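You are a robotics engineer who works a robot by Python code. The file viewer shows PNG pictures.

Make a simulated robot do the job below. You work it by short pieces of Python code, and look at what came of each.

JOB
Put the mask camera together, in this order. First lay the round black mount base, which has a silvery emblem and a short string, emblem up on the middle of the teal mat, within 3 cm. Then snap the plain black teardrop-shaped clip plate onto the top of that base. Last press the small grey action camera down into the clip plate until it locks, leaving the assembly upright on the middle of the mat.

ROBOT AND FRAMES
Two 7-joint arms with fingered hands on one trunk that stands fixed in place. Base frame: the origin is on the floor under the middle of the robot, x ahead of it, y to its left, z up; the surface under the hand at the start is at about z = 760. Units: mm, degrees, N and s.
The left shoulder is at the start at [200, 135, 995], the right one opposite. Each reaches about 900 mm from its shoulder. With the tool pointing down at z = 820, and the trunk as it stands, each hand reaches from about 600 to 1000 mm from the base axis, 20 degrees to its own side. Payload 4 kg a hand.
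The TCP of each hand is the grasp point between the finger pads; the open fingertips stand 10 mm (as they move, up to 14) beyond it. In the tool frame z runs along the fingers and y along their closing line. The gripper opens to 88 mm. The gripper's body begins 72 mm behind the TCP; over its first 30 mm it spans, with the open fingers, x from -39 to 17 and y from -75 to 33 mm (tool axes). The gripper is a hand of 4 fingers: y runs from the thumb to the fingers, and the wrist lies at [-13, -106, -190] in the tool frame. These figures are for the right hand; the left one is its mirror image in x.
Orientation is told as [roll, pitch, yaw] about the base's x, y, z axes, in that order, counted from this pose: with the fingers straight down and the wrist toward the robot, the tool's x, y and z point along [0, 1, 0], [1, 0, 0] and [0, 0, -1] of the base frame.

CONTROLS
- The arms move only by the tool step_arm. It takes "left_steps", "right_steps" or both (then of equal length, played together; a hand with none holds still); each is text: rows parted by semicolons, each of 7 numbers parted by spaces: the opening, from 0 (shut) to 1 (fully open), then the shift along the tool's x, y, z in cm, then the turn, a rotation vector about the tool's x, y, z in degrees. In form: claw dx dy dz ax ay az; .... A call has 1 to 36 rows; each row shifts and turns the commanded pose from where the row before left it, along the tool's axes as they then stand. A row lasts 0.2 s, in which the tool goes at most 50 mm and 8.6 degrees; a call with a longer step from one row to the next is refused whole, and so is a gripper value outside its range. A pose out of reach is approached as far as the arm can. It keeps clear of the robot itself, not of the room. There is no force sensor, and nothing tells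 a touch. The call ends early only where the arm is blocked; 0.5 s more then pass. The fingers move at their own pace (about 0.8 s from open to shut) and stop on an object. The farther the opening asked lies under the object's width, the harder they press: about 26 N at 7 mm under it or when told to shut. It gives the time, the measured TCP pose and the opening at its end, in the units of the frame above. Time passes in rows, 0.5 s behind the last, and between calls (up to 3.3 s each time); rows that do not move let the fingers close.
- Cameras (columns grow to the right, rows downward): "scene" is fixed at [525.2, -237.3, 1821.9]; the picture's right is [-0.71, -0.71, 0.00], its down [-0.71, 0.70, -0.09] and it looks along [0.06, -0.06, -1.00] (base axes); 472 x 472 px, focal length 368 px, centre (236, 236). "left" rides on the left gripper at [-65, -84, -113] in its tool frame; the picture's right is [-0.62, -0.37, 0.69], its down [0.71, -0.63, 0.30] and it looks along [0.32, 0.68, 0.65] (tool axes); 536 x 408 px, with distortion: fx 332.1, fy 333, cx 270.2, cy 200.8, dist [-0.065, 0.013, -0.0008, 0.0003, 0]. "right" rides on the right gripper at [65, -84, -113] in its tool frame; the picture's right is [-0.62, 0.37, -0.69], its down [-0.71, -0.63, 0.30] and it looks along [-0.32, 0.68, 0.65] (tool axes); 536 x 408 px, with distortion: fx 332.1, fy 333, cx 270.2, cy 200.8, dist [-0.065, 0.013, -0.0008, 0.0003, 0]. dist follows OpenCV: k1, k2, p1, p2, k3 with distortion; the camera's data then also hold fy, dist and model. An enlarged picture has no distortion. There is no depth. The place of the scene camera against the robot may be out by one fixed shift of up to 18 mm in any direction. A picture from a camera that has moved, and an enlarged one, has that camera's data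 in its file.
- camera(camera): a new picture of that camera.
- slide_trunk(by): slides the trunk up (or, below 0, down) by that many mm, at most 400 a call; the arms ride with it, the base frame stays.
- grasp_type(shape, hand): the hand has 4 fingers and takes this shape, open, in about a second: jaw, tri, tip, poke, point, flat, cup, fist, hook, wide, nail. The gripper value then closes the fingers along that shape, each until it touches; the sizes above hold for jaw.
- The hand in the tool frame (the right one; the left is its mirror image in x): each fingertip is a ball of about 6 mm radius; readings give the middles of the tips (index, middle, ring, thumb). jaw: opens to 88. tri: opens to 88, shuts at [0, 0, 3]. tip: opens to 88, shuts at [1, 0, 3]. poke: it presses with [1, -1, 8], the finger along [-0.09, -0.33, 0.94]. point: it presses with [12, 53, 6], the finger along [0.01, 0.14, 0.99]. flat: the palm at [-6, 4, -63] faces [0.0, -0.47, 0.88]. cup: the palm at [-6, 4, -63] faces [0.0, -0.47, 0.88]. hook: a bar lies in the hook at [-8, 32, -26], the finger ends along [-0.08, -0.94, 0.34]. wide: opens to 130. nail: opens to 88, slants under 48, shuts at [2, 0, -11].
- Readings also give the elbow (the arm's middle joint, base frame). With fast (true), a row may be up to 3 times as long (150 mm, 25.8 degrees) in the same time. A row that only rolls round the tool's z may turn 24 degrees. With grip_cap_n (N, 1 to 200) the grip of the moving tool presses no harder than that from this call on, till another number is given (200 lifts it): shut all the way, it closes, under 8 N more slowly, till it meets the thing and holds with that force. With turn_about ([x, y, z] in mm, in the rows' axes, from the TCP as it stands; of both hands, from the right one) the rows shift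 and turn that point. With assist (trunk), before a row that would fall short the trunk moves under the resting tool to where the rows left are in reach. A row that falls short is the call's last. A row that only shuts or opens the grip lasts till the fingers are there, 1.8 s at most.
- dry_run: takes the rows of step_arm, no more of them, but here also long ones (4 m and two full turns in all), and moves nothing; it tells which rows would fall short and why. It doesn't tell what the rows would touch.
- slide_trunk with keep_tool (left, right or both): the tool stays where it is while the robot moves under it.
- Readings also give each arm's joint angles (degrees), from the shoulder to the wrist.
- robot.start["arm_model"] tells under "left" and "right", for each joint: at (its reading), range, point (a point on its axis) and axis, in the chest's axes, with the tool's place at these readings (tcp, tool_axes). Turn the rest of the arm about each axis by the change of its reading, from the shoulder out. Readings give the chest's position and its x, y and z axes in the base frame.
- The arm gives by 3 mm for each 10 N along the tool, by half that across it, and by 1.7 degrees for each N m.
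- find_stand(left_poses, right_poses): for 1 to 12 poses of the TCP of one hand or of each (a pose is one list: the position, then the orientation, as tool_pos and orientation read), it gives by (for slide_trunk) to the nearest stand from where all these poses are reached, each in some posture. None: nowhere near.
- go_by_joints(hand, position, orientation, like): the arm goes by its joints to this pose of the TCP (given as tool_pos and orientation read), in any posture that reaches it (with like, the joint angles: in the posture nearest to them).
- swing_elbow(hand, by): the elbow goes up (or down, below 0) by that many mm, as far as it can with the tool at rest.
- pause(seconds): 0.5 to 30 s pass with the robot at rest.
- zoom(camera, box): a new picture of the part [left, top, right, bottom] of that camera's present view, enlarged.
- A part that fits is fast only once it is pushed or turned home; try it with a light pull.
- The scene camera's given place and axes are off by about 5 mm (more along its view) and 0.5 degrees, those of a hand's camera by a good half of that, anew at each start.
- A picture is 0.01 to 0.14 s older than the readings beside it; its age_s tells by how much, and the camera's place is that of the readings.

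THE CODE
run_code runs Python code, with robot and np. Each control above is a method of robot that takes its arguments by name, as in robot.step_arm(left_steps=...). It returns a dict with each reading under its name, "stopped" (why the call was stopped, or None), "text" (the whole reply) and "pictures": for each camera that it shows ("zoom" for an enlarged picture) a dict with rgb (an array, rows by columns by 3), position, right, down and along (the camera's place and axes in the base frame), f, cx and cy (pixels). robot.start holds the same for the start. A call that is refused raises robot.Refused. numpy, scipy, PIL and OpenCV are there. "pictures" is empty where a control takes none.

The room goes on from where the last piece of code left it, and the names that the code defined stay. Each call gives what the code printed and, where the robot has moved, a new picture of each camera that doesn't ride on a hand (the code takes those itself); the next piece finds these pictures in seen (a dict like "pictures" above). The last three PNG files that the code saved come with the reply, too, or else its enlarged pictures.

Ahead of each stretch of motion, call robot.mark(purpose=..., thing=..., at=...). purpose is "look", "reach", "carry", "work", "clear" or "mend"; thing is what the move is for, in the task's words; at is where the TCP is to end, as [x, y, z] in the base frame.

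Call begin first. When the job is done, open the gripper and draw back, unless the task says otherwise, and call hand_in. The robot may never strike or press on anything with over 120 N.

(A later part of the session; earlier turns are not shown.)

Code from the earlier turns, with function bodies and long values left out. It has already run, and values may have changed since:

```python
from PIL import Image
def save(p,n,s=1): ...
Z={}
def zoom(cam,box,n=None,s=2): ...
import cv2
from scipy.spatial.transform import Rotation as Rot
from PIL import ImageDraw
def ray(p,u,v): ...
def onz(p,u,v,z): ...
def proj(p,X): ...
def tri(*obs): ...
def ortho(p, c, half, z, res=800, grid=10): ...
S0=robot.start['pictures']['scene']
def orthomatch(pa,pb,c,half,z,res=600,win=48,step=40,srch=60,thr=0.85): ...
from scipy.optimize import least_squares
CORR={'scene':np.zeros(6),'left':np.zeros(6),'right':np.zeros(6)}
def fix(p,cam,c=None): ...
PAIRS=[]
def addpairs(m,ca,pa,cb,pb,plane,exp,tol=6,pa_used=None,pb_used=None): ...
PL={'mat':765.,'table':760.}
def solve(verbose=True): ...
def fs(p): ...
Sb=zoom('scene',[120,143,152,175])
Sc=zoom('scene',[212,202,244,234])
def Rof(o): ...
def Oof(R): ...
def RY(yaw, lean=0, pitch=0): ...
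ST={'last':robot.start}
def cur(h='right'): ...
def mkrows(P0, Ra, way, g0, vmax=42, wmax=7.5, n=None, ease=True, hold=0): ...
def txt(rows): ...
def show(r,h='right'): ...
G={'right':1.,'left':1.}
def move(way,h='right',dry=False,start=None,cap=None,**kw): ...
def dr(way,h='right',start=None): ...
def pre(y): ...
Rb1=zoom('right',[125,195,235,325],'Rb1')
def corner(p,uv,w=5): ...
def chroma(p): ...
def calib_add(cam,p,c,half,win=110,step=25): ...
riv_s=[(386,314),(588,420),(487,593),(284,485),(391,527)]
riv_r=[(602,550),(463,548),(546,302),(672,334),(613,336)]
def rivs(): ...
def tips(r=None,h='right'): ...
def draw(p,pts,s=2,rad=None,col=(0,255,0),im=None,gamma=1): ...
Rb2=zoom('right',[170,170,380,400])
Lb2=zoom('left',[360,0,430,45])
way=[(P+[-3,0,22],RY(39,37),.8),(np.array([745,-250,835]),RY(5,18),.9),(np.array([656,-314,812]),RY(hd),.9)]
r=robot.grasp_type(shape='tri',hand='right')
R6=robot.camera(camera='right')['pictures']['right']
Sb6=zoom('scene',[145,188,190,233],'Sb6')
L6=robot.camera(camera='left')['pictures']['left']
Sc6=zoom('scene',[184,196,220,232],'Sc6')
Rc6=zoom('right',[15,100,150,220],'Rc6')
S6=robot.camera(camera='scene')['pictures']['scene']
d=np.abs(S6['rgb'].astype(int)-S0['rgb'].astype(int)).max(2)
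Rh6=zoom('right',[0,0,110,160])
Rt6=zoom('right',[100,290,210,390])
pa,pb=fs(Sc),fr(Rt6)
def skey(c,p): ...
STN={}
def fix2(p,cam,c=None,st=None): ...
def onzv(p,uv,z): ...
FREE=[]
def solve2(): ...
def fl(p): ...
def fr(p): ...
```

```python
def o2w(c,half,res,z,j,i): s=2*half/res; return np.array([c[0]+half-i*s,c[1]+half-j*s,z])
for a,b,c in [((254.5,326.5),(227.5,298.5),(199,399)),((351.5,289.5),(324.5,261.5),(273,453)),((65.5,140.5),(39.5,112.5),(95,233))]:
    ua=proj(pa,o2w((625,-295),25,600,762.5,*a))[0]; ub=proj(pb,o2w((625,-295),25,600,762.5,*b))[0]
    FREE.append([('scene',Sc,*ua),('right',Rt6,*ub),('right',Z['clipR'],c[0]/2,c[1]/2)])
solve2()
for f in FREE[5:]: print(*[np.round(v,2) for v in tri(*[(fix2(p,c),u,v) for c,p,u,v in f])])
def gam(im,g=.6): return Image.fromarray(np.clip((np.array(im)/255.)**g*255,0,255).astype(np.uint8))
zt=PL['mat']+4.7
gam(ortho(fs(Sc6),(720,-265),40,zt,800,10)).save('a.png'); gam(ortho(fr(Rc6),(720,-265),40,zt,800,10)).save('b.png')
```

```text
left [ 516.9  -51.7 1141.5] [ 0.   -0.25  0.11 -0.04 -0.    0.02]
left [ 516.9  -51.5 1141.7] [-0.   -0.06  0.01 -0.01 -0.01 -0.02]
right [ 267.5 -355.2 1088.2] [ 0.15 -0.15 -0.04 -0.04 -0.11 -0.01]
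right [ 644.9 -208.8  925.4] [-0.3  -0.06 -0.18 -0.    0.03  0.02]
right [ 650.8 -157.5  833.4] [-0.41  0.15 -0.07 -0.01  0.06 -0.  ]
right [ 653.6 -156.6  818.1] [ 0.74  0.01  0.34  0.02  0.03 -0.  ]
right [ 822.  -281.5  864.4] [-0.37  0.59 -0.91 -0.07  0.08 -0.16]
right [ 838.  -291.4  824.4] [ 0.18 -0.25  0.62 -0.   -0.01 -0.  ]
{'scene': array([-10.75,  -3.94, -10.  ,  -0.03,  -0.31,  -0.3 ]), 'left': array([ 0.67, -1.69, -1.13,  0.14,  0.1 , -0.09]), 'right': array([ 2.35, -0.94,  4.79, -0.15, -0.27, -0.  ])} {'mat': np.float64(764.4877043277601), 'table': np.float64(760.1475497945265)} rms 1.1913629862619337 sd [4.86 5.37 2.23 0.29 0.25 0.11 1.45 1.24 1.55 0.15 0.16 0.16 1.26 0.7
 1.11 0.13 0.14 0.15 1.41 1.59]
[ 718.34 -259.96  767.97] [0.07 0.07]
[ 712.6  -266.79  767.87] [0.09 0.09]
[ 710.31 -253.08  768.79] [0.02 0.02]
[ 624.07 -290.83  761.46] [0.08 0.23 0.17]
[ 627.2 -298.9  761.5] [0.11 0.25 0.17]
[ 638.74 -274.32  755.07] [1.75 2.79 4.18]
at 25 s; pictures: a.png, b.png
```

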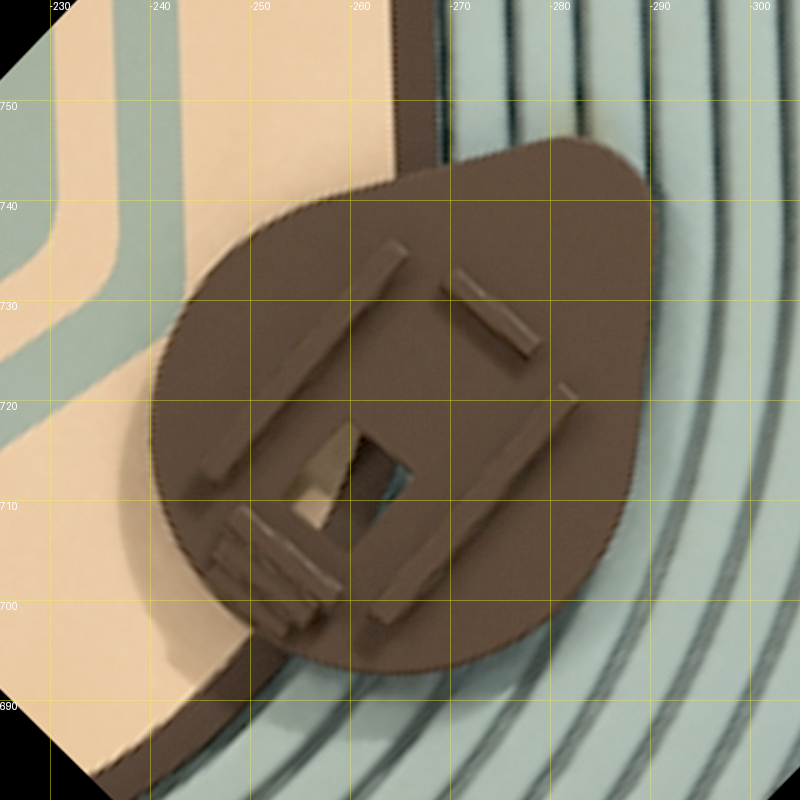

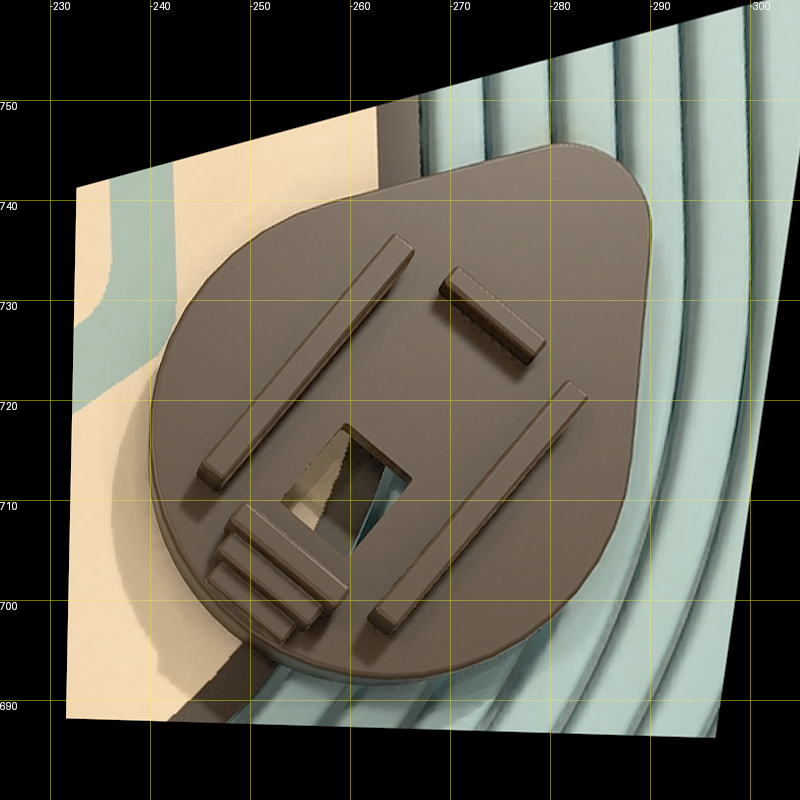

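```python
FREE.pop(); solve2()
# plate model in its own frame (u: toward nose, v: left, w: up from its top face)
def plate_outline():
    a=np.radians(np.linspace(54,306,50)); b=np.radians(np.linspace(-54,54,14))
    o=np.r_[np.c_[24.1*np.cos(a),24.1*np.sin(a)],np.c_[26.2+9*np.cos(b),9*np.sin(b)]]; return np.c_[np.r_[o,o[:1]],np.zeros(len(o)+1)]
def polyline(p,X,im,col=(0,255,0),s=2): ImageDraw.Draw(im).line([tuple(x) for x in proj(p,X)*s],fill=col); return im
pts={'r1f':((362,411),(583,175)),'r1b':((378,670),(287,436)),'r2f':((563,398),(843,385)),'r2b':((579,654),(601,660))}
PX={k:tri((fs(Sc6),a[0]/2,a[1]/2),(fr(Rc6),b[0]/2,b[1]/2))[0] for k,(a,b) in pts.items()}; print(PX)
hole=[tri(*[(fix2(p,c),u,v) for c,p,u,v in f])[0] for f in FREE[5:8]]; print(np.round(hole,1))
ax=(PX['r1f']-PX['r1b']+PX['r2f']-PX['r2b']); hd=np.degrees(np.arctan2(ax[1],ax[0])); Cc=np.mean(list(PX.values()),0); print(hd,Cc)
def Rz(a): return Rot.from_euler('z',a,degrees=True).as_matrix()
im=draw(fr(Rc6),[],gamma=.6); polyline(fr(Rc6),plate_outline()@Rz(hd).T+[Cc[0],Cc[1],PL['mat']+4.7],im).save('a.png')
```

```text
left [ 516.9  -51.7 1141.5] [ 0.02 -0.26  0.08 -0.04 -0.    0.02]
left [ 516.9  -51.5 1141.7] [ 0.   -0.04  0.   -0.01 -0.01 -0.02]
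right [ 267.5 -355.2 1088.2] [-0.04 -0.13  0.03 -0.03 -0.08 -0.01]
right [ 644.9 -208.8  925.4] [-0.2  -0.11 -0.1  -0.01  0.01 -0.01]
right [ 650.8 -157.5  833.4] [-0.38  0.09 -0.07 -0.02  0.06  0.01]
right [ 653.6 -156.6  818.1] [ 0.74 -0.05  0.36  0.02  0.03  0.  ]
right [ 822.  -281.5  864.4] [-0.28  0.69 -1.01 -0.08  0.08 -0.14]
right [ 838.  -291.4  824.4] [ 0.15 -0.16  0.58 -0.   -0.01 -0.  ]
{'scene': array([-11.72,  -2.85,  -9.11,   0.03,  -0.27,  -0.34]), 'left': array([ 0.78, -1.74, -0.88,  0.12,  0.1 , -0.11]), 'right': array([ 2.5 , -1.08,  4.8 , -0.13, -0.29,  0.03])} {'mat': np.float64(764.5539806222966), 'table': np.float64(759.1182999991371)} rms 0.46133992317296546 sd [4.83 5.36 2.22 0.29 0.25 0.11 1.46 1.24 1.53 0.15 0.16 0.17 1.27 0.7
 1.11 0.13 0.14 0.15 1.41 1.59]
{'r1f': array([ 735.0747544 , -264.97522155,  771.24336225]), 'r1b': array([ 713.01867141, -246.14877923,  770.69289351]), 'r2f': array([ 720.43503208, -281.82110975,  771.63491528]), 'r2b': array([ 698.49834734, -263.32149439,  770.68972997])}
[[ 718.2 -259.8  769.2]
 [ 712.5 -266.6  769.1]
 [ 710.2 -252.9  770.2]]
-40.31323752213112 [ 716.7567013  -264.06665123  771.06522525]
at 25 s; pictures: a.png
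```

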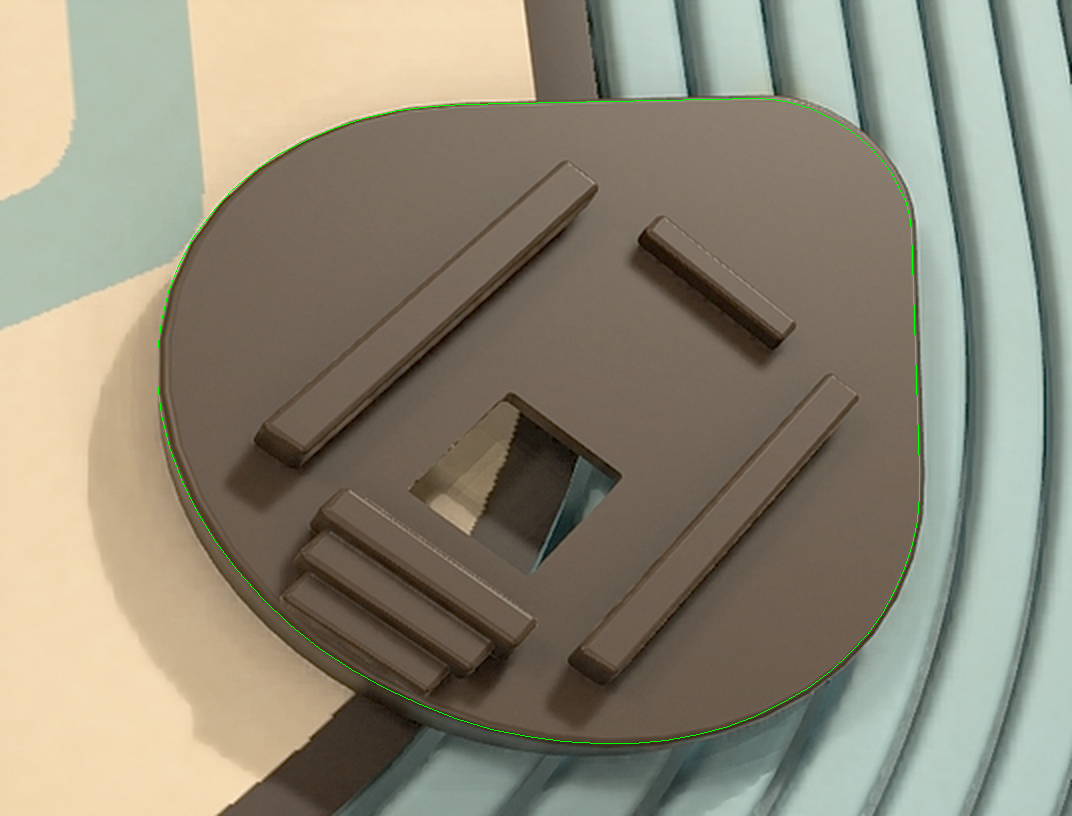

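```python
u=Rz(hd)[:,0]; Pc=np.array([Cc[0],Cc[1],0])+6.5*u
robot.mark(purpose='reach',thing='teardrop-shaped clip plate',at=[float(Pc[0]),float(Pc[1]),774])
Rc=RY(hd)
r=move([(Pc+[-6,-4,800],Rc,.9),(Pc+[0,0,787],Rc,.87),(Pc+[0,0,775.5],Rc,.85)],vmax=20)
T=tips(); print(T.round(1))
Rc7=zoom('right',[170,150,390,400]); im=draw(fr(Rc7),T[[0,1,3]],rad=6,gamma=.7); polyline(fr(Rc7),plate_outline()@Rz(hd).T+[Cc[0],Cc[1],PL['mat']+4.7],im).save('a.png')
Sc7=zoom('scene',[178,190,228,240]); im=draw(fs(Sc7),T[[0,1,3]],rad=6,gamma=.7); polyline(fs(Sc7),plate_outline()@Rz(hd).T+[Cc[0],Cc[1],PL['mat']+4.7],im).save('b.png')
```

```text
8 rows
t 27.2 stop None pos [722.2, -267.4, 774.9] ori [0.1, -0.1, -40.2] w 73.8 
 tips [[7.1, 43.7, 4.0], [-6.3, 42.9, 2.6], [-21.1, -5.6, -47.2], [0.2, -43.5, 3.0]] 
 q [55.9, 68.4, 66.2, 112.9, 61.6, -66.5, -71.8] elbow [419.1, -398.7, 1111.4] chest [202.2, -1.0, 994.3]
[[ 760.2 -290.2  771. ]
 [ 750.9 -299.9  772.4]
 [ 704.2 -279.9  822.1]
 [ 689.1 -239.2  771.8]]
at 27 s; pictures: scene, a.png, b.png
```

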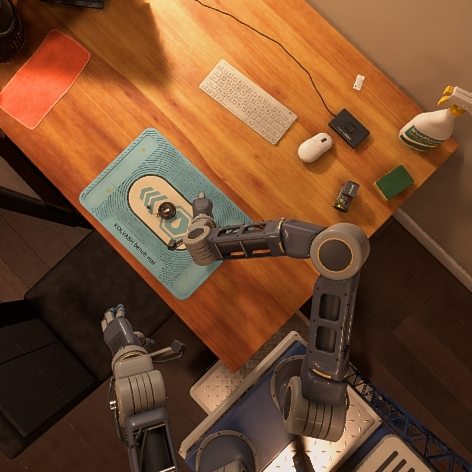

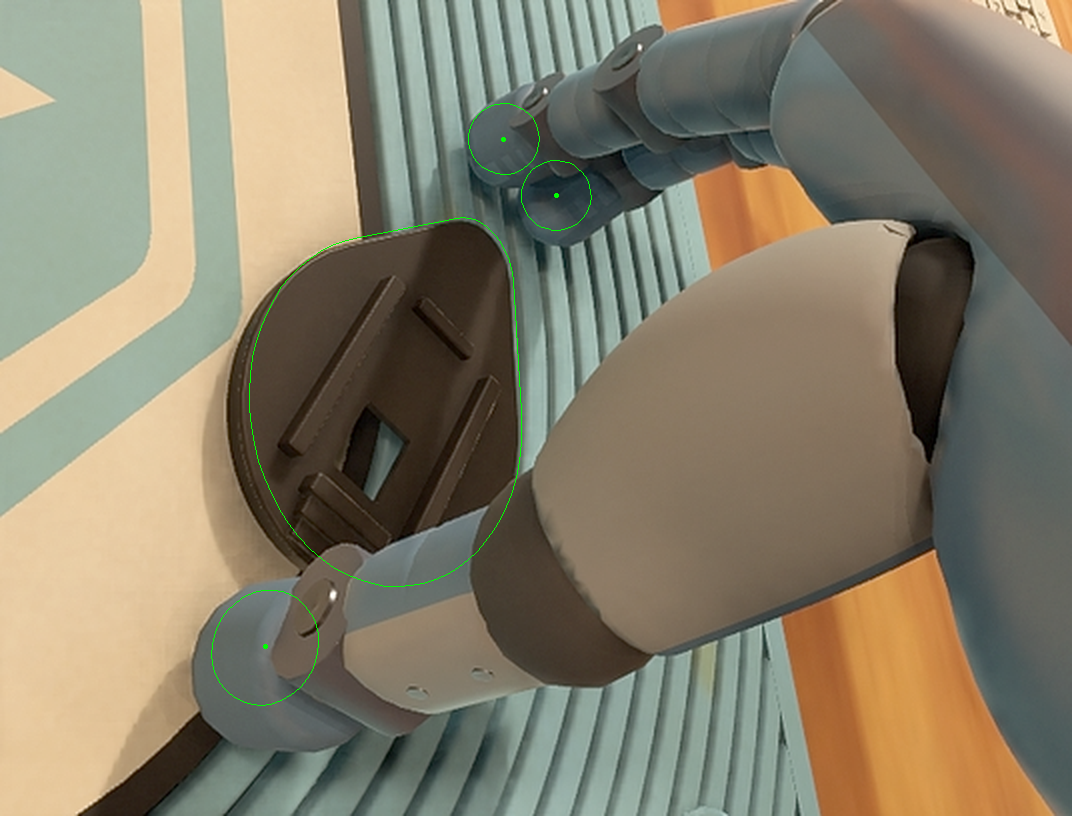

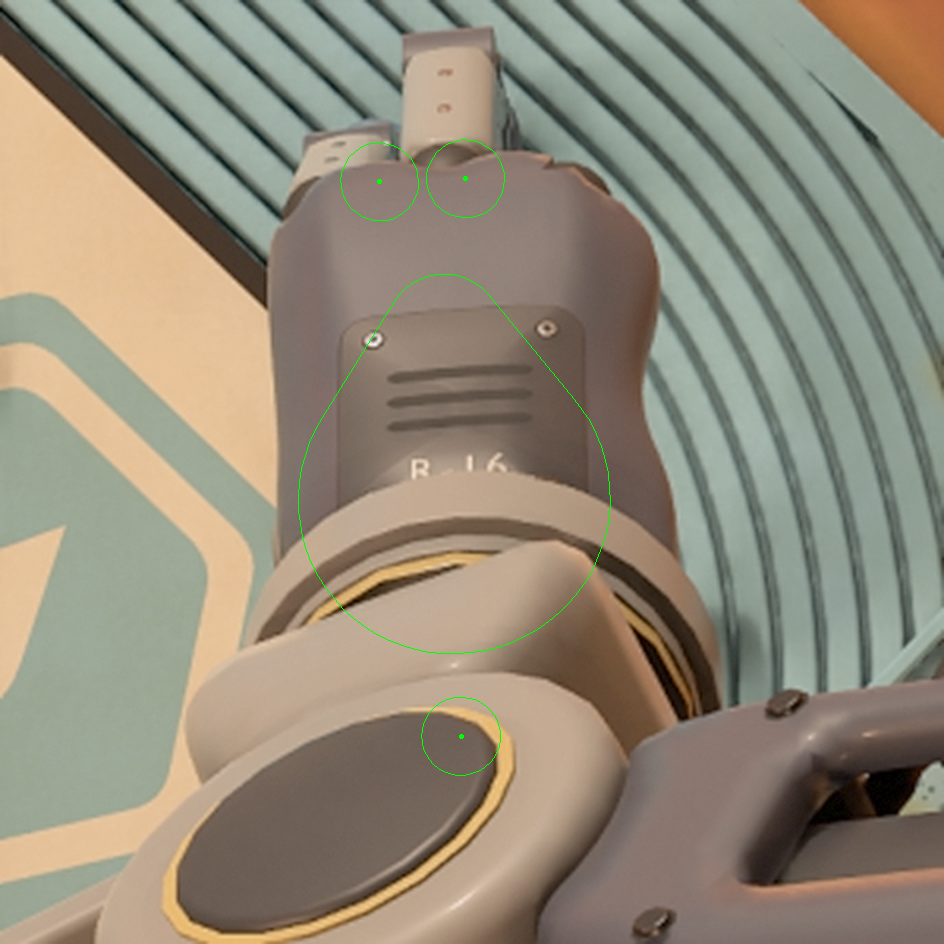

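```python
r=robot.step_arm(right_steps='0.85 0 0 0.15 0 0 0; 0.35 0 0 0 0 0 0; 0.35 0 0 0 0 0 0',grip_cap_n=10); ST['last']=r; G['right']=.35; show(r)
T=tips(); print(T.round(1))
Rc8=zoom('right',[170,150,390,400]); im=draw(fr(Rc8),T[[0,1,3]],rad=6,gamma=.7); polyline(fr(Rc8),plate_outline()@Rz(hd).T+[Cc[0],Cc[1],PL['mat']+4.7],im).save('a.png')
```

```text
t 28.6 stop None pos [722.2, -267.0, 774.7] ori [0.1, -0.1, -40.1] w 54.9 
 tips [[8.0, 32.8, 4.0], [-7.1, 33.9, 3.4], [-21.2, -5.9, -50.5], [-0.3, -31.7, 3.1]] 
 q [55.9, 68.3, 66.1, 112.9, 61.6, -66.4, -71.7] elbow [422.0, -395.8, 1111.5] chest [202.1, -1.0, 994.3]
[[ 752.5 -282.   770.8]
 [ 743.6 -294.3  771.3]
 [ 703.9 -279.4  825.2]
 [ 697.8 -246.8  771.5]]
at 29 s; pictures: scene, a.png
```

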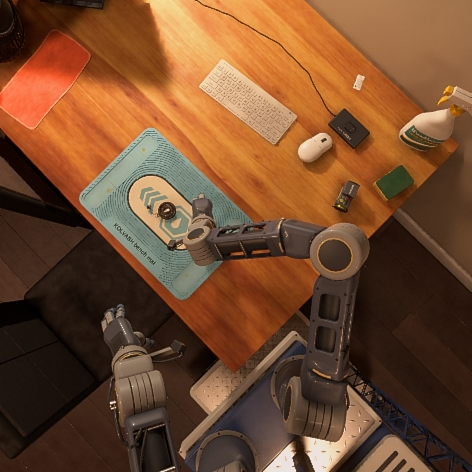

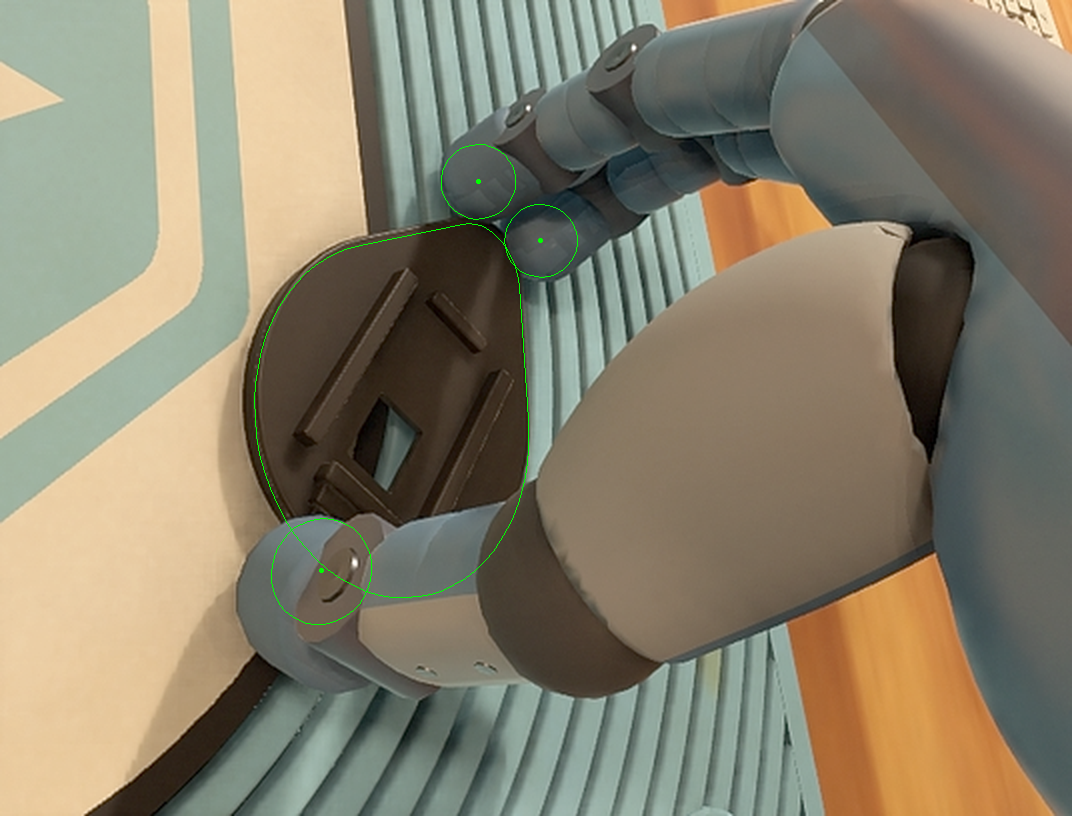

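```python
Lb6=zoom('left',[440,28,510,88],'Lb6')
Rp8=zoom('right',[210,205,330,330],'Rp8')
robot.mark(purpose='carry',thing='teardrop-shaped clip plate',at=[802,-192,782])
r=robot.step_arm(right_steps='0.35 0 0 -0.4 0 0 0; 0.35 0 0 -0.8 0 0 0; 0.35 0 0 -0.8 0 0 0'); ST['last']=r; show(r)
Rp9=zoom('right',[210,205,330,330],'Rp9')
```

```text
t 29.7 stop None pos [723.3, -267.1, 792.5] ori [0.1, -0.1, -40.2] w 34.9 
 tips [[6.4, 24.2, 2.8], [-8.0, 25.6, 2.6], [-21.2, -6.2, -48.7], [0.7, -20.1, 1.6]] 
 q [56.3, 66.1, 67.4, 113.0, 64.2, -66.2, -72.9] elbow [414.7, -393.5, 1127.8] chest [202.2, -1.0, 994.2]
at 30 s; pictures: scene, Lb6.png, Rp8.png, Rp9.png
```

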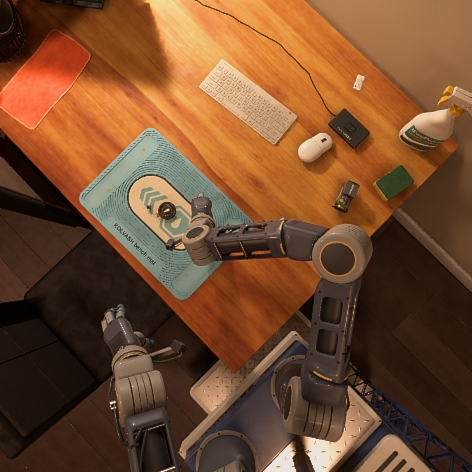

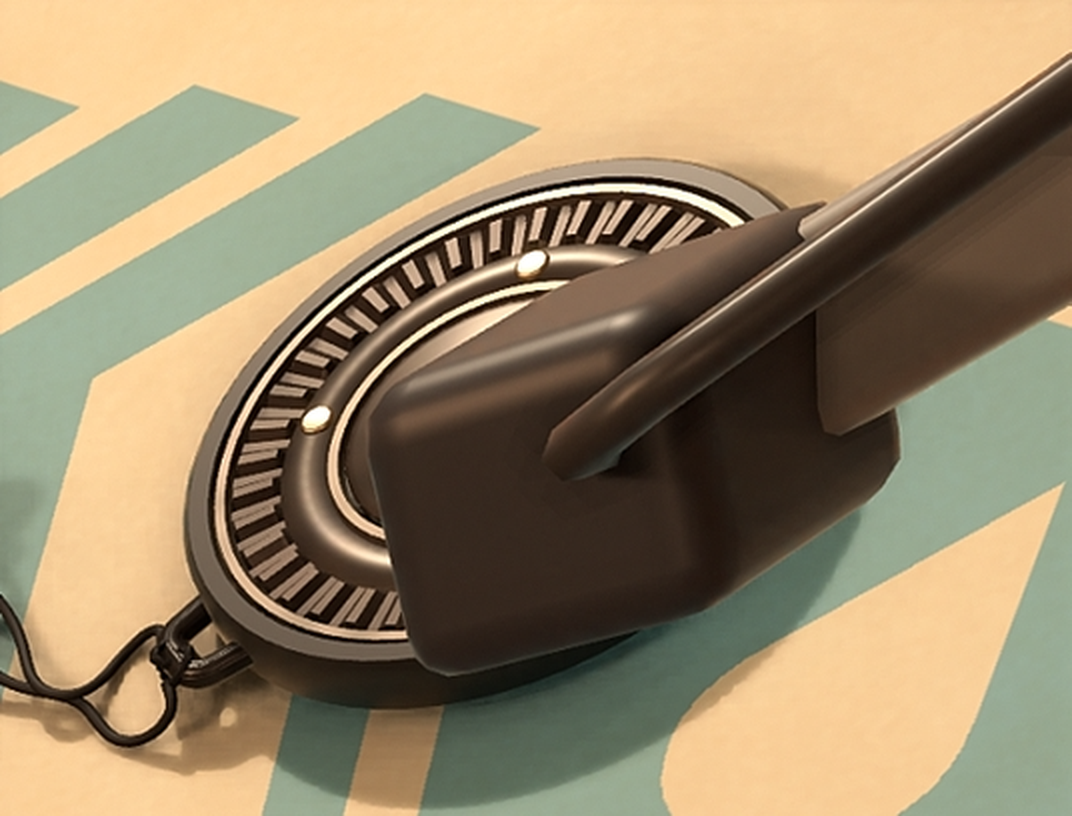

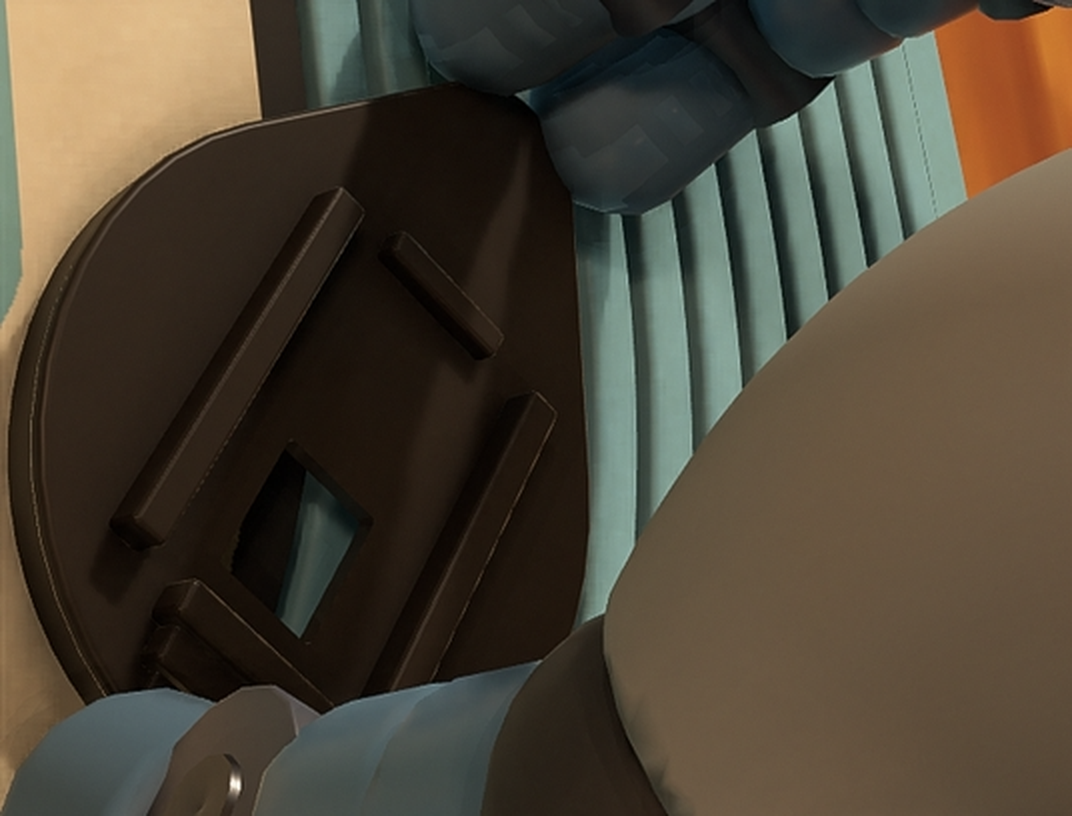

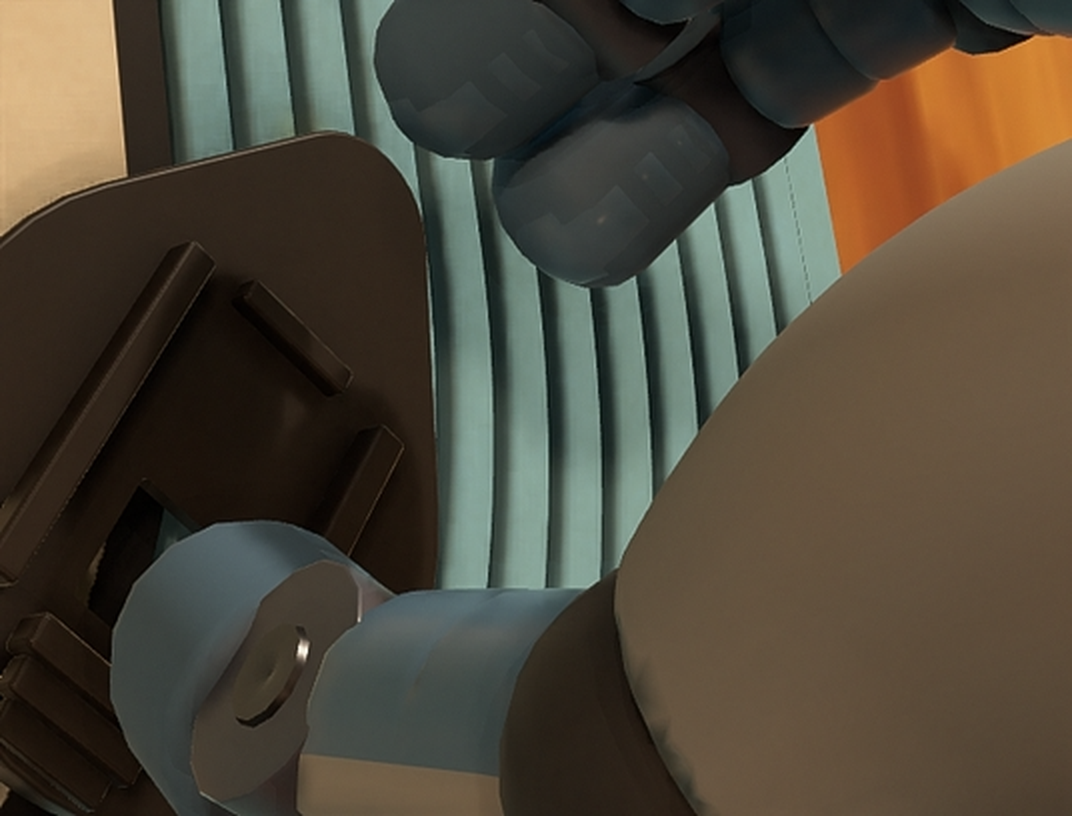

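```python
Pp=np.array([717,-264,0.])
for y,y1 in((-130,-18),(50,90)):
    print(y,dr([(Pp+[0,0,795],RY(y),.5),(Pp+[0,0,765],RY(y),.5),(Pp+[0,0,795],RY(y),.5),(np.array([802,-196,795]),RY(y1),.5),(np.array([802,-196,765]),RY(y1),.5)]))
robot.mark(purpose='mend',thing='teardrop-shaped clip plate',at=[717,-264,768])
r=robot.grasp_type(shape='nail',hand='right'); ST['last']=r; G['right']=1.; show(r); print(r['text'])
R10=robot.camera(camera='right')['pictures']['right']; save(R10,'r.png',2)
Rp10=zoom('right',[180,205,300,330],'Rp10')
```

```text
-130 every row is in reach
50 every row is in reach
t 30.6 stop None pos [723.3, -267.0, 792.4] ori [0.1, -0.1, -40.2] w 77.2 
 tips [[-0.3, 48.9, 2.2], [-7.7, -3.4, -36.2], [-21.0, -6.0, -47.1], [0.9, -47.7, 2.5]] 
 q [56.3, 66.1, 67.3, 113.0, 64.2, -66.2, -72.9] elbow [415.4, -394.2, 1127.5] chest [202.2, -1.0, 994.2]
time: 30.6
left_tool_pos: [602.6, 15.0, 1028.5]
left_orientation: [0.0, 0.1, 0.0]
left_width: 87.4
left_shape: jaw
left_fingertips: [[-4.7, 49.0, 2.2], [9.1, 50.6, 2.8], [23.0, 49.8, 0.0], [-0.4, -49.6, 0.9]]
left_joint angles: [-18.7, -2.2, 1.2, 124.0, -28.2, 25.6, 42.0]
left_elbow: [223.2, 127.4, 1358.1]
right_tool_pos: [723.3, -267.0, 792.4]
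right_orientation: [0.1, -0.1, -40.2]
right_width: 77.2
right_shape: nail
right_fingertips: [[-0.3, 48.9, 2.2], [-7.7, -3.4, -36.2], [-21.0, -6.0, -47.1], [0.9, -47.7, 2.5]]
right_joint angles: [56.3, 66.1, 67.3, 113.0, 64.2, -66.2, -72.9]
right_elbow: [415.4, -394.2, 1127.5]
trunk travel left (down, up): [-450.0, 320.0]
chest position: [202.2, -1.0, 994.2]
chest axes: [[1.0, 0.0, -0.0014], [0.0, 1.0, 0.0003], [0.0014, -0.0003, 1.0]]
at 31 s; pictures: scene, r.png, Rp10.png
```

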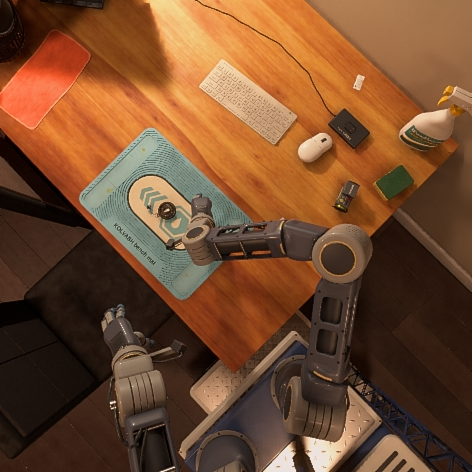

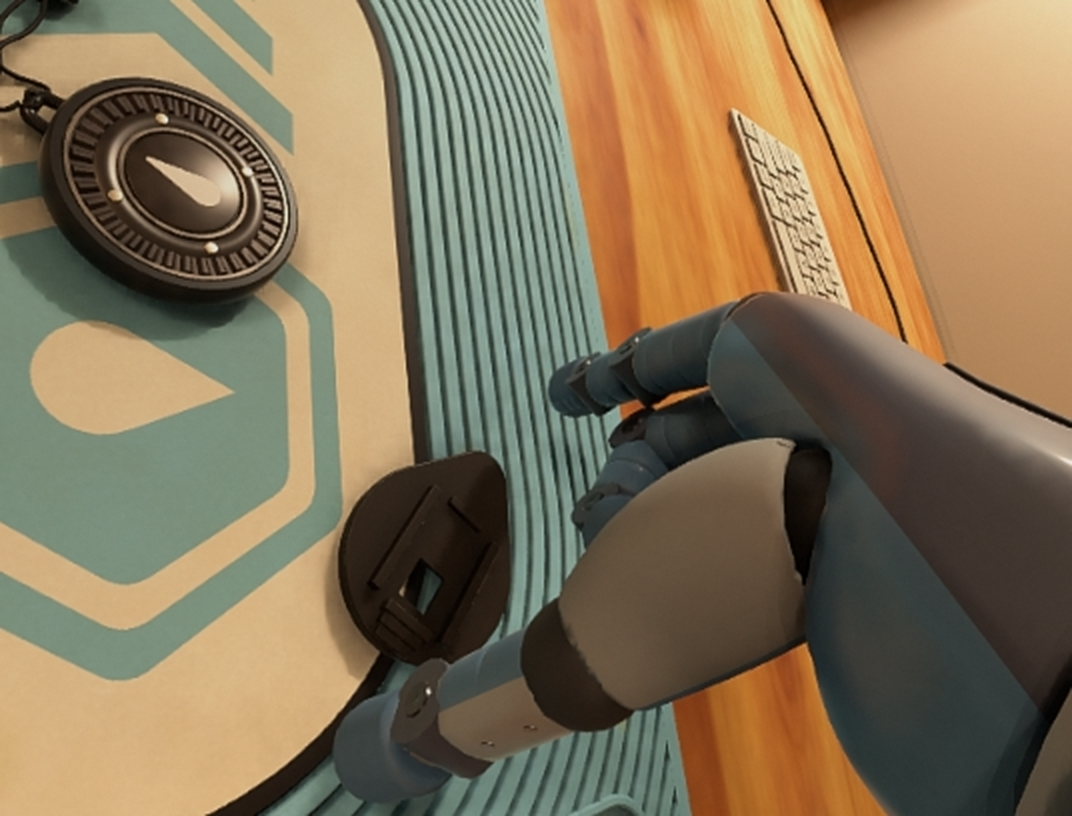

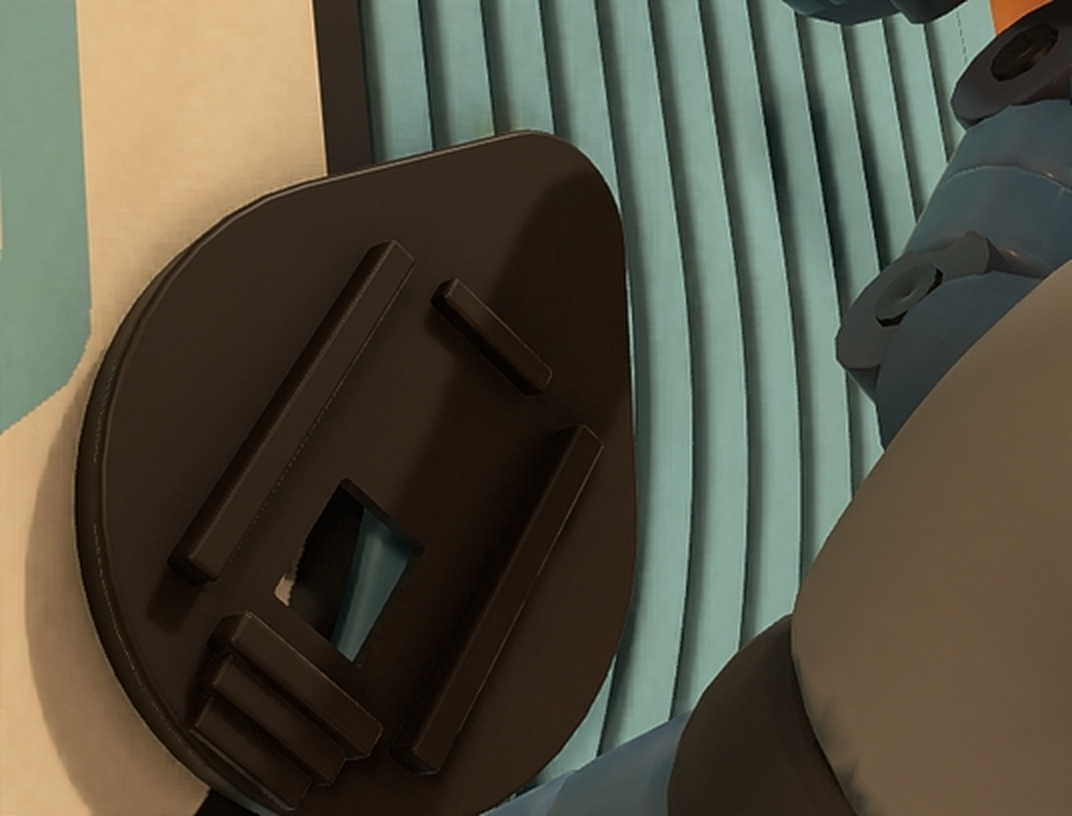

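```python
print(calib_add('right',R10,(755,-205),45,win=80,step=15))
Rb10=zoom('right',[10,30,160,160],'Rb10')
def blob(p,uv,r=9):
    g=p['rgb'].astype(float).sum(2); u,v=uv
    for _ in range(3):
        ii,jj=np.mgrid[int(v)-r:int(v)+r+1,int(u)-r:int(u)+r+1]; w=g[ii,jj]; w=(w>(w.max()+np.median(w))/2)*1.
        u,v=(w*(jj+.5)).sum()/w.sum(),(w*(ii+.5)).sum()/w.sum()
    return u,v
rs=[(486,363),(563,514),(432,581),(356,429),(402,502)]; rr=[(248,172),(212,247),(114,195),(161,119),(146,156)]
n0=len(FREE)
for k,(a,b) in enumerate(zip(rs,rr)):
    X,_=tri((fs(Sb6),a[0]/2,a[1]/2),(fr(R10),b[0]/2,b[1]/2)); uv=proj(fr(Rb10),X)[0]
    o,d=ray(fr(R10),b[0]/2,b[1]/2); uv=proj(fr(Rb10),o+100*d)[0]
    if k<4: uv=blob(Rb10,uv,10)
    FREE.append([('scene',Sb6,a[0]/2,a[1]/2),('right',Rb10,*uv)])
FREE[n0].append(('left',Lb6,533/2,264/2)); FREE[n0+3].append(('left',Lb6,315/2,418/2))
solve2()
XB=[]
for f in FREE[n0:]: x,e=tri(*[(fix2(p,c),u,v) for c,p,u,v in f]); XB.append(x); print(x.round(2),np.round(e,2))
Bc=np.mean(XB[:4],0); eh=np.degrees(np.arctan2(*(XB[4]-Bc)[1::-1])); print(Bc,eh)
zt=PL['mat']+4.7; gam(ortho(fr(Rp10),(720,-265),40,zt,800,10)).save('b.png')
```

```text
37 [-1.07  2.01] [0.23 0.72]
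13
left [ 516.9  -51.7 1141.5] [-0.04 -0.07 -0.01 -0.01  0.02  0.03]
left [ 516.9  -51.5 1141.6] [ 0.12 -0.26  0.17 -0.07 -0.04 -0.01]
left [ 516.9  -51.5 1141.7] [-0.03  0.04 -0.08  0.02  0.02 -0.01]
right [ 267.5 -355.2 1088.2] [-0.04 -0.05 -0.24 -0.05 -0.05 -0.04]
right [ 644.9 -208.8  925.4] [-0.41  0.28 -0.43  0.01  0.01 -0.02]
right [ 650.8 -157.5  833.4] [-0.35  0.06 -0.35 -0.    0.06  0.  ]
right [ 653.6 -156.6  818.1] [ 0.64 -0.03  0.14  0.03  0.02 -0.  ]
right [ 699.2 -162.3  903.6] [-0.06 -0.59  2.2  -0.   -0.01  0.08]
right [ 822.  -281.5  864.4] [-0.01  0.79 -1.28 -0.08  0.06 -0.12]
right [ 838.  -291.4  824.4] [ 0.14 -0.14  0.48 -0.   -0.   -0.  ]
{'scene': array([-12.64,  -4.5 ,  -9.16,  -0.07,  -0.24,  -0.36]), 'left': array([ 0.66, -1.84, -0.7 ,  0.12,  0.11, -0.13]), 'right': array([ 2.81, -1.43,  4.65, -0.1 , -0.32, -0.01])} {'mat': np.float64(764.3871752369093), 'table': np.float64(759.237201610495)} rms 0.4866860270081051 sd [4.79 5.37 2.18 0.29 0.25 0.11 1.43 1.21 1.52 0.14 0.15 0.16 1.24 0.62
 1.09 0.13 0.14 0.15 1.41 1.59]
[ 808.69 -215.91  773.85] [0.13 0.07 0.08]
[ 785.86 -208.91  773.96] [0.08 0.08]
[ 791.45 -189.79  774.97] [0.34 0.34]
[ 814.61 -196.69  774.08] [0.14 0.22 0.08]
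[ 802.55 -194.12  774.86] [0.01 0.01]
[ 800.1534725  -202.82733678  774.21397197] 74.61544731799826
at 31 s; pictures: Rb10.png, b.png
```

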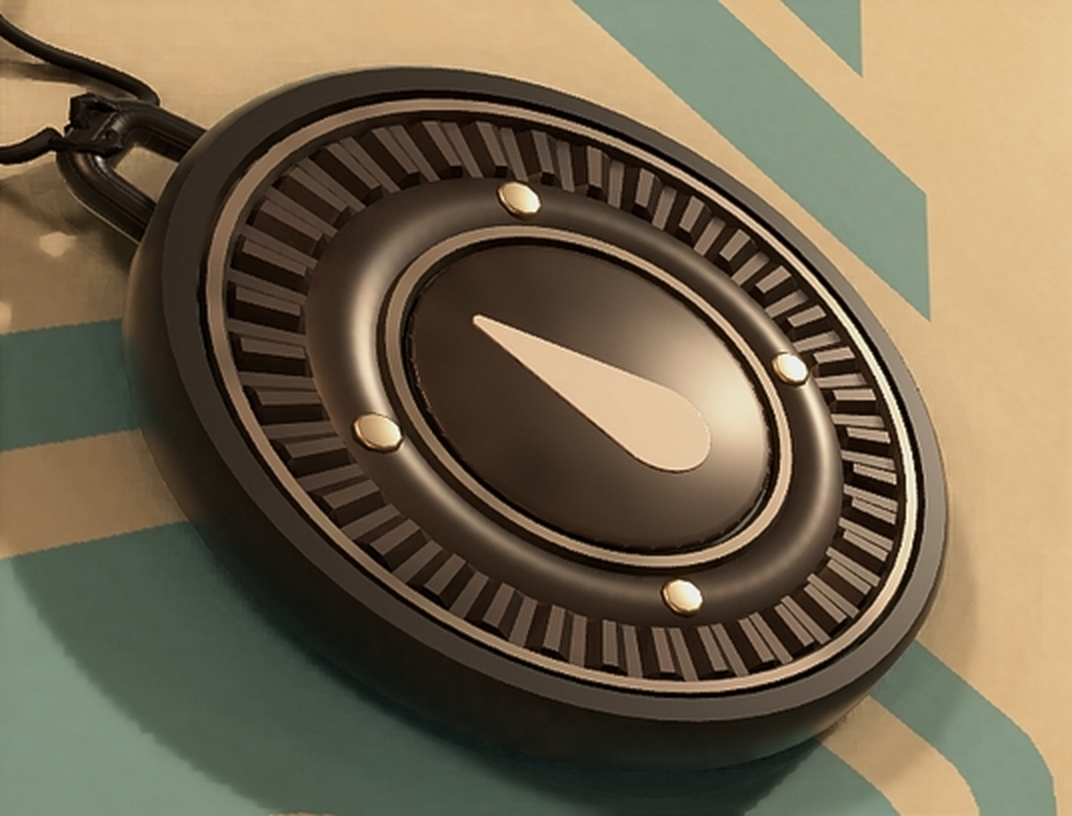

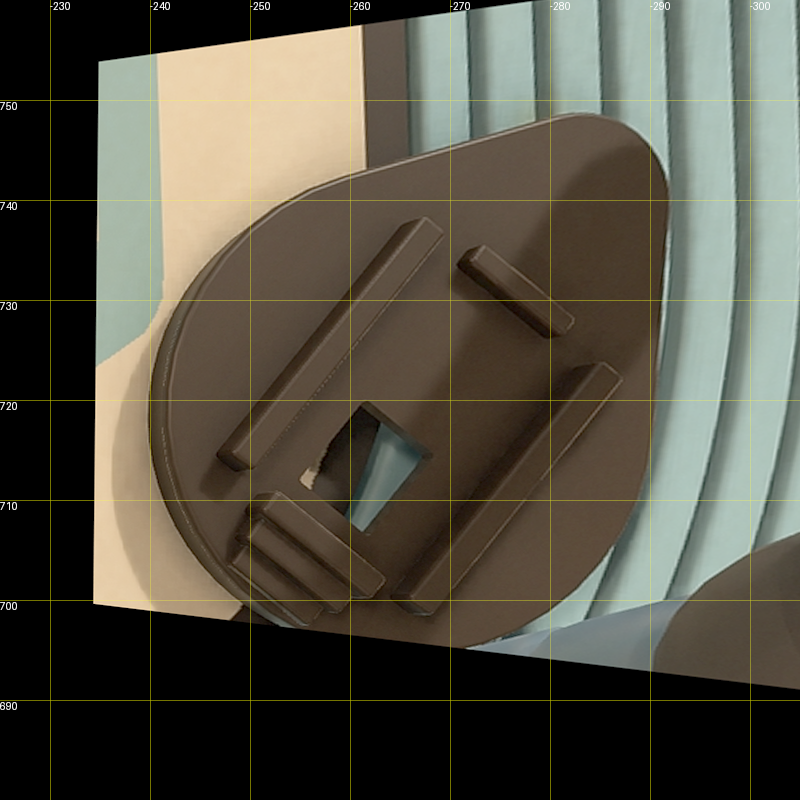

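```python
Cc=np.array([719,-265.8,769.1]); hd=-39.5
Rn=RY(hd-90)
Ph=Cc*[1,1,0]+[0,0,790]-Rn@np.array([1.5,0,0])
r=move([((cur()[0]+Ph)/2,RY(-85),.6),(Ph,Rn,.42)],wmax=14) if False else None
P,R=cur(); N=7; w=np.array([.5,1,1.2,1.2,1.2,1,.5]); w/=w.sum(); tot=Rot.from_matrix(R.T@Rn).as_rotvec(degrees=True); print(tot)
r=move([(Ph,Rn,.42)],wmax=8.3)
T=tips(); print(T.round(1))
R11=robot.camera(camera='right')['pictures']['right']; save(R11,'r.png',2)
Rp11=zoom('right',[170,190,350,370]); im=draw(fr(Rp11),T[[0,3]],rad=6,gamma=.6); polyline(fr(Rp11),plate_outline()@Rz(hd).T+Cc,im).save('a.png')
```

```text
[ 9.57945328e-04 -1.56815833e-01  8.93000379e+01]
13 rows
t 33.9 stop None pos [717.7, -264.4, 790.4] ori [-0.1, 0.2, -129.5] w 37.0 
 tips [[1.0, 22.2, -11.1], [-6.5, -2.0, -41.0], [-21.0, -6.2, -47.9], [0.7, -23.9, -12.4]] 
 q [34.3, 69.5, 57.7, 78.3, 107.9, -100.2, -17.5] elbow [503.7, -302.6, 1100.1] chest [201.2, -0.8, 991.7]
[[ 704.3 -282.2  801.4]
 [ 713.9 -258.9  831.4]
 [ 705.4 -246.4  838.4]
 [ 733.4 -246.5  802.9]]
at 34 s; pictures: scene, r.png, a.png
```

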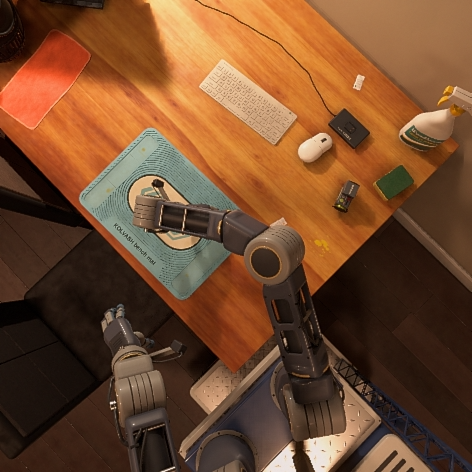

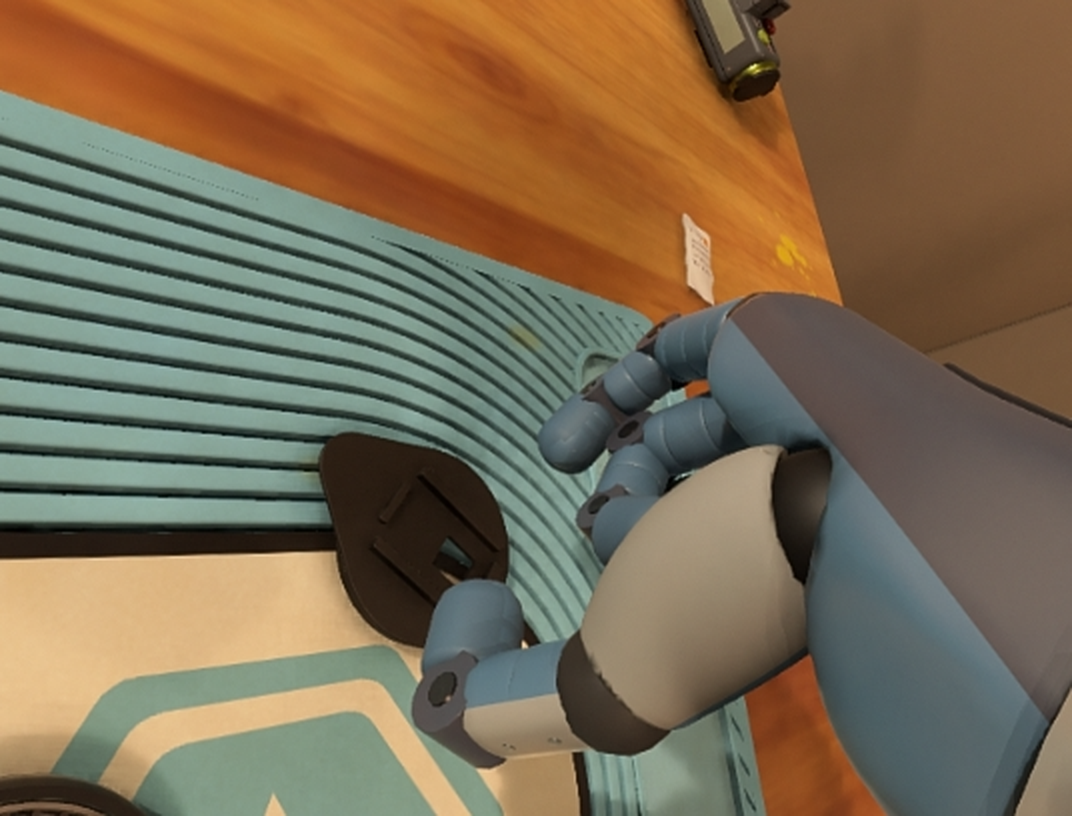

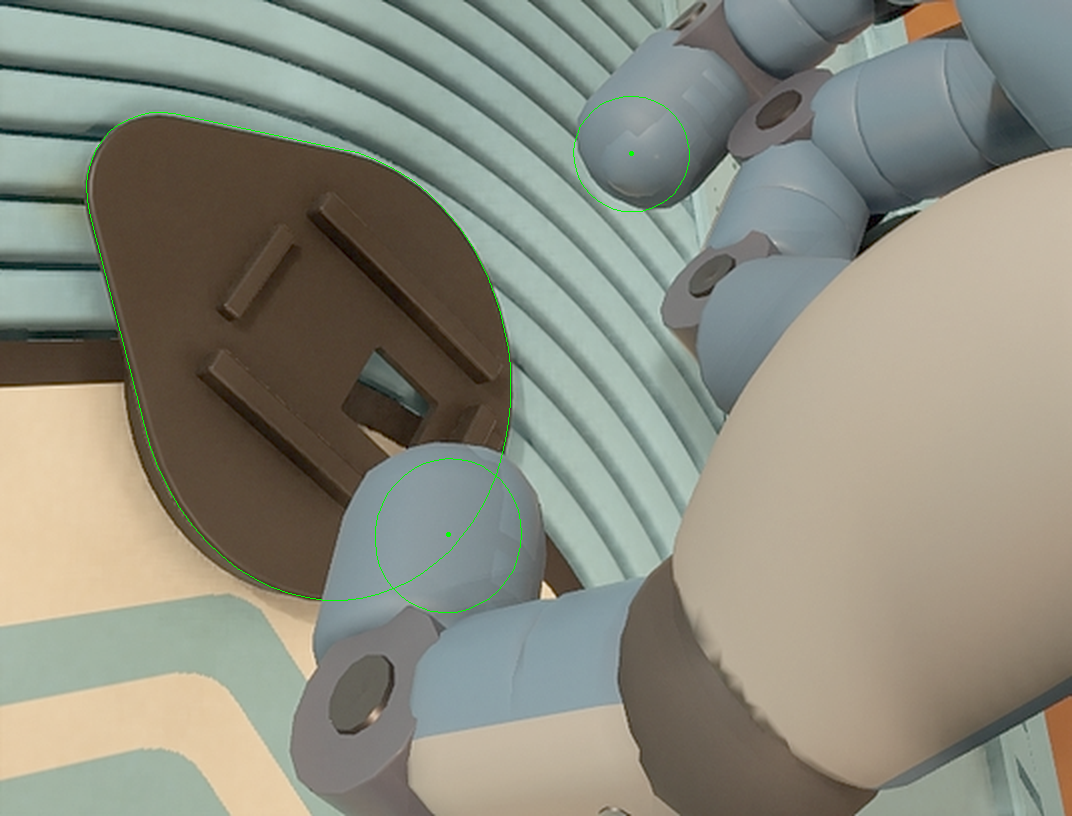

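```python
Rk11=zoom('right',[335,0,405,55]); draw(Rk11,[],gamma=.6).save('a.png')
p=zoom('right',[260,185,320,245]); draw(fr(p),T[[0]],rad=6,gamma=.7).save('b.png')
p=zoom('right',[195,280,285,390]); draw(fr(p),T[[3]],rad=6,gamma=.7).save('c.png')
```

```text
at 34 s; pictures: a.png, b.png, c.png
```

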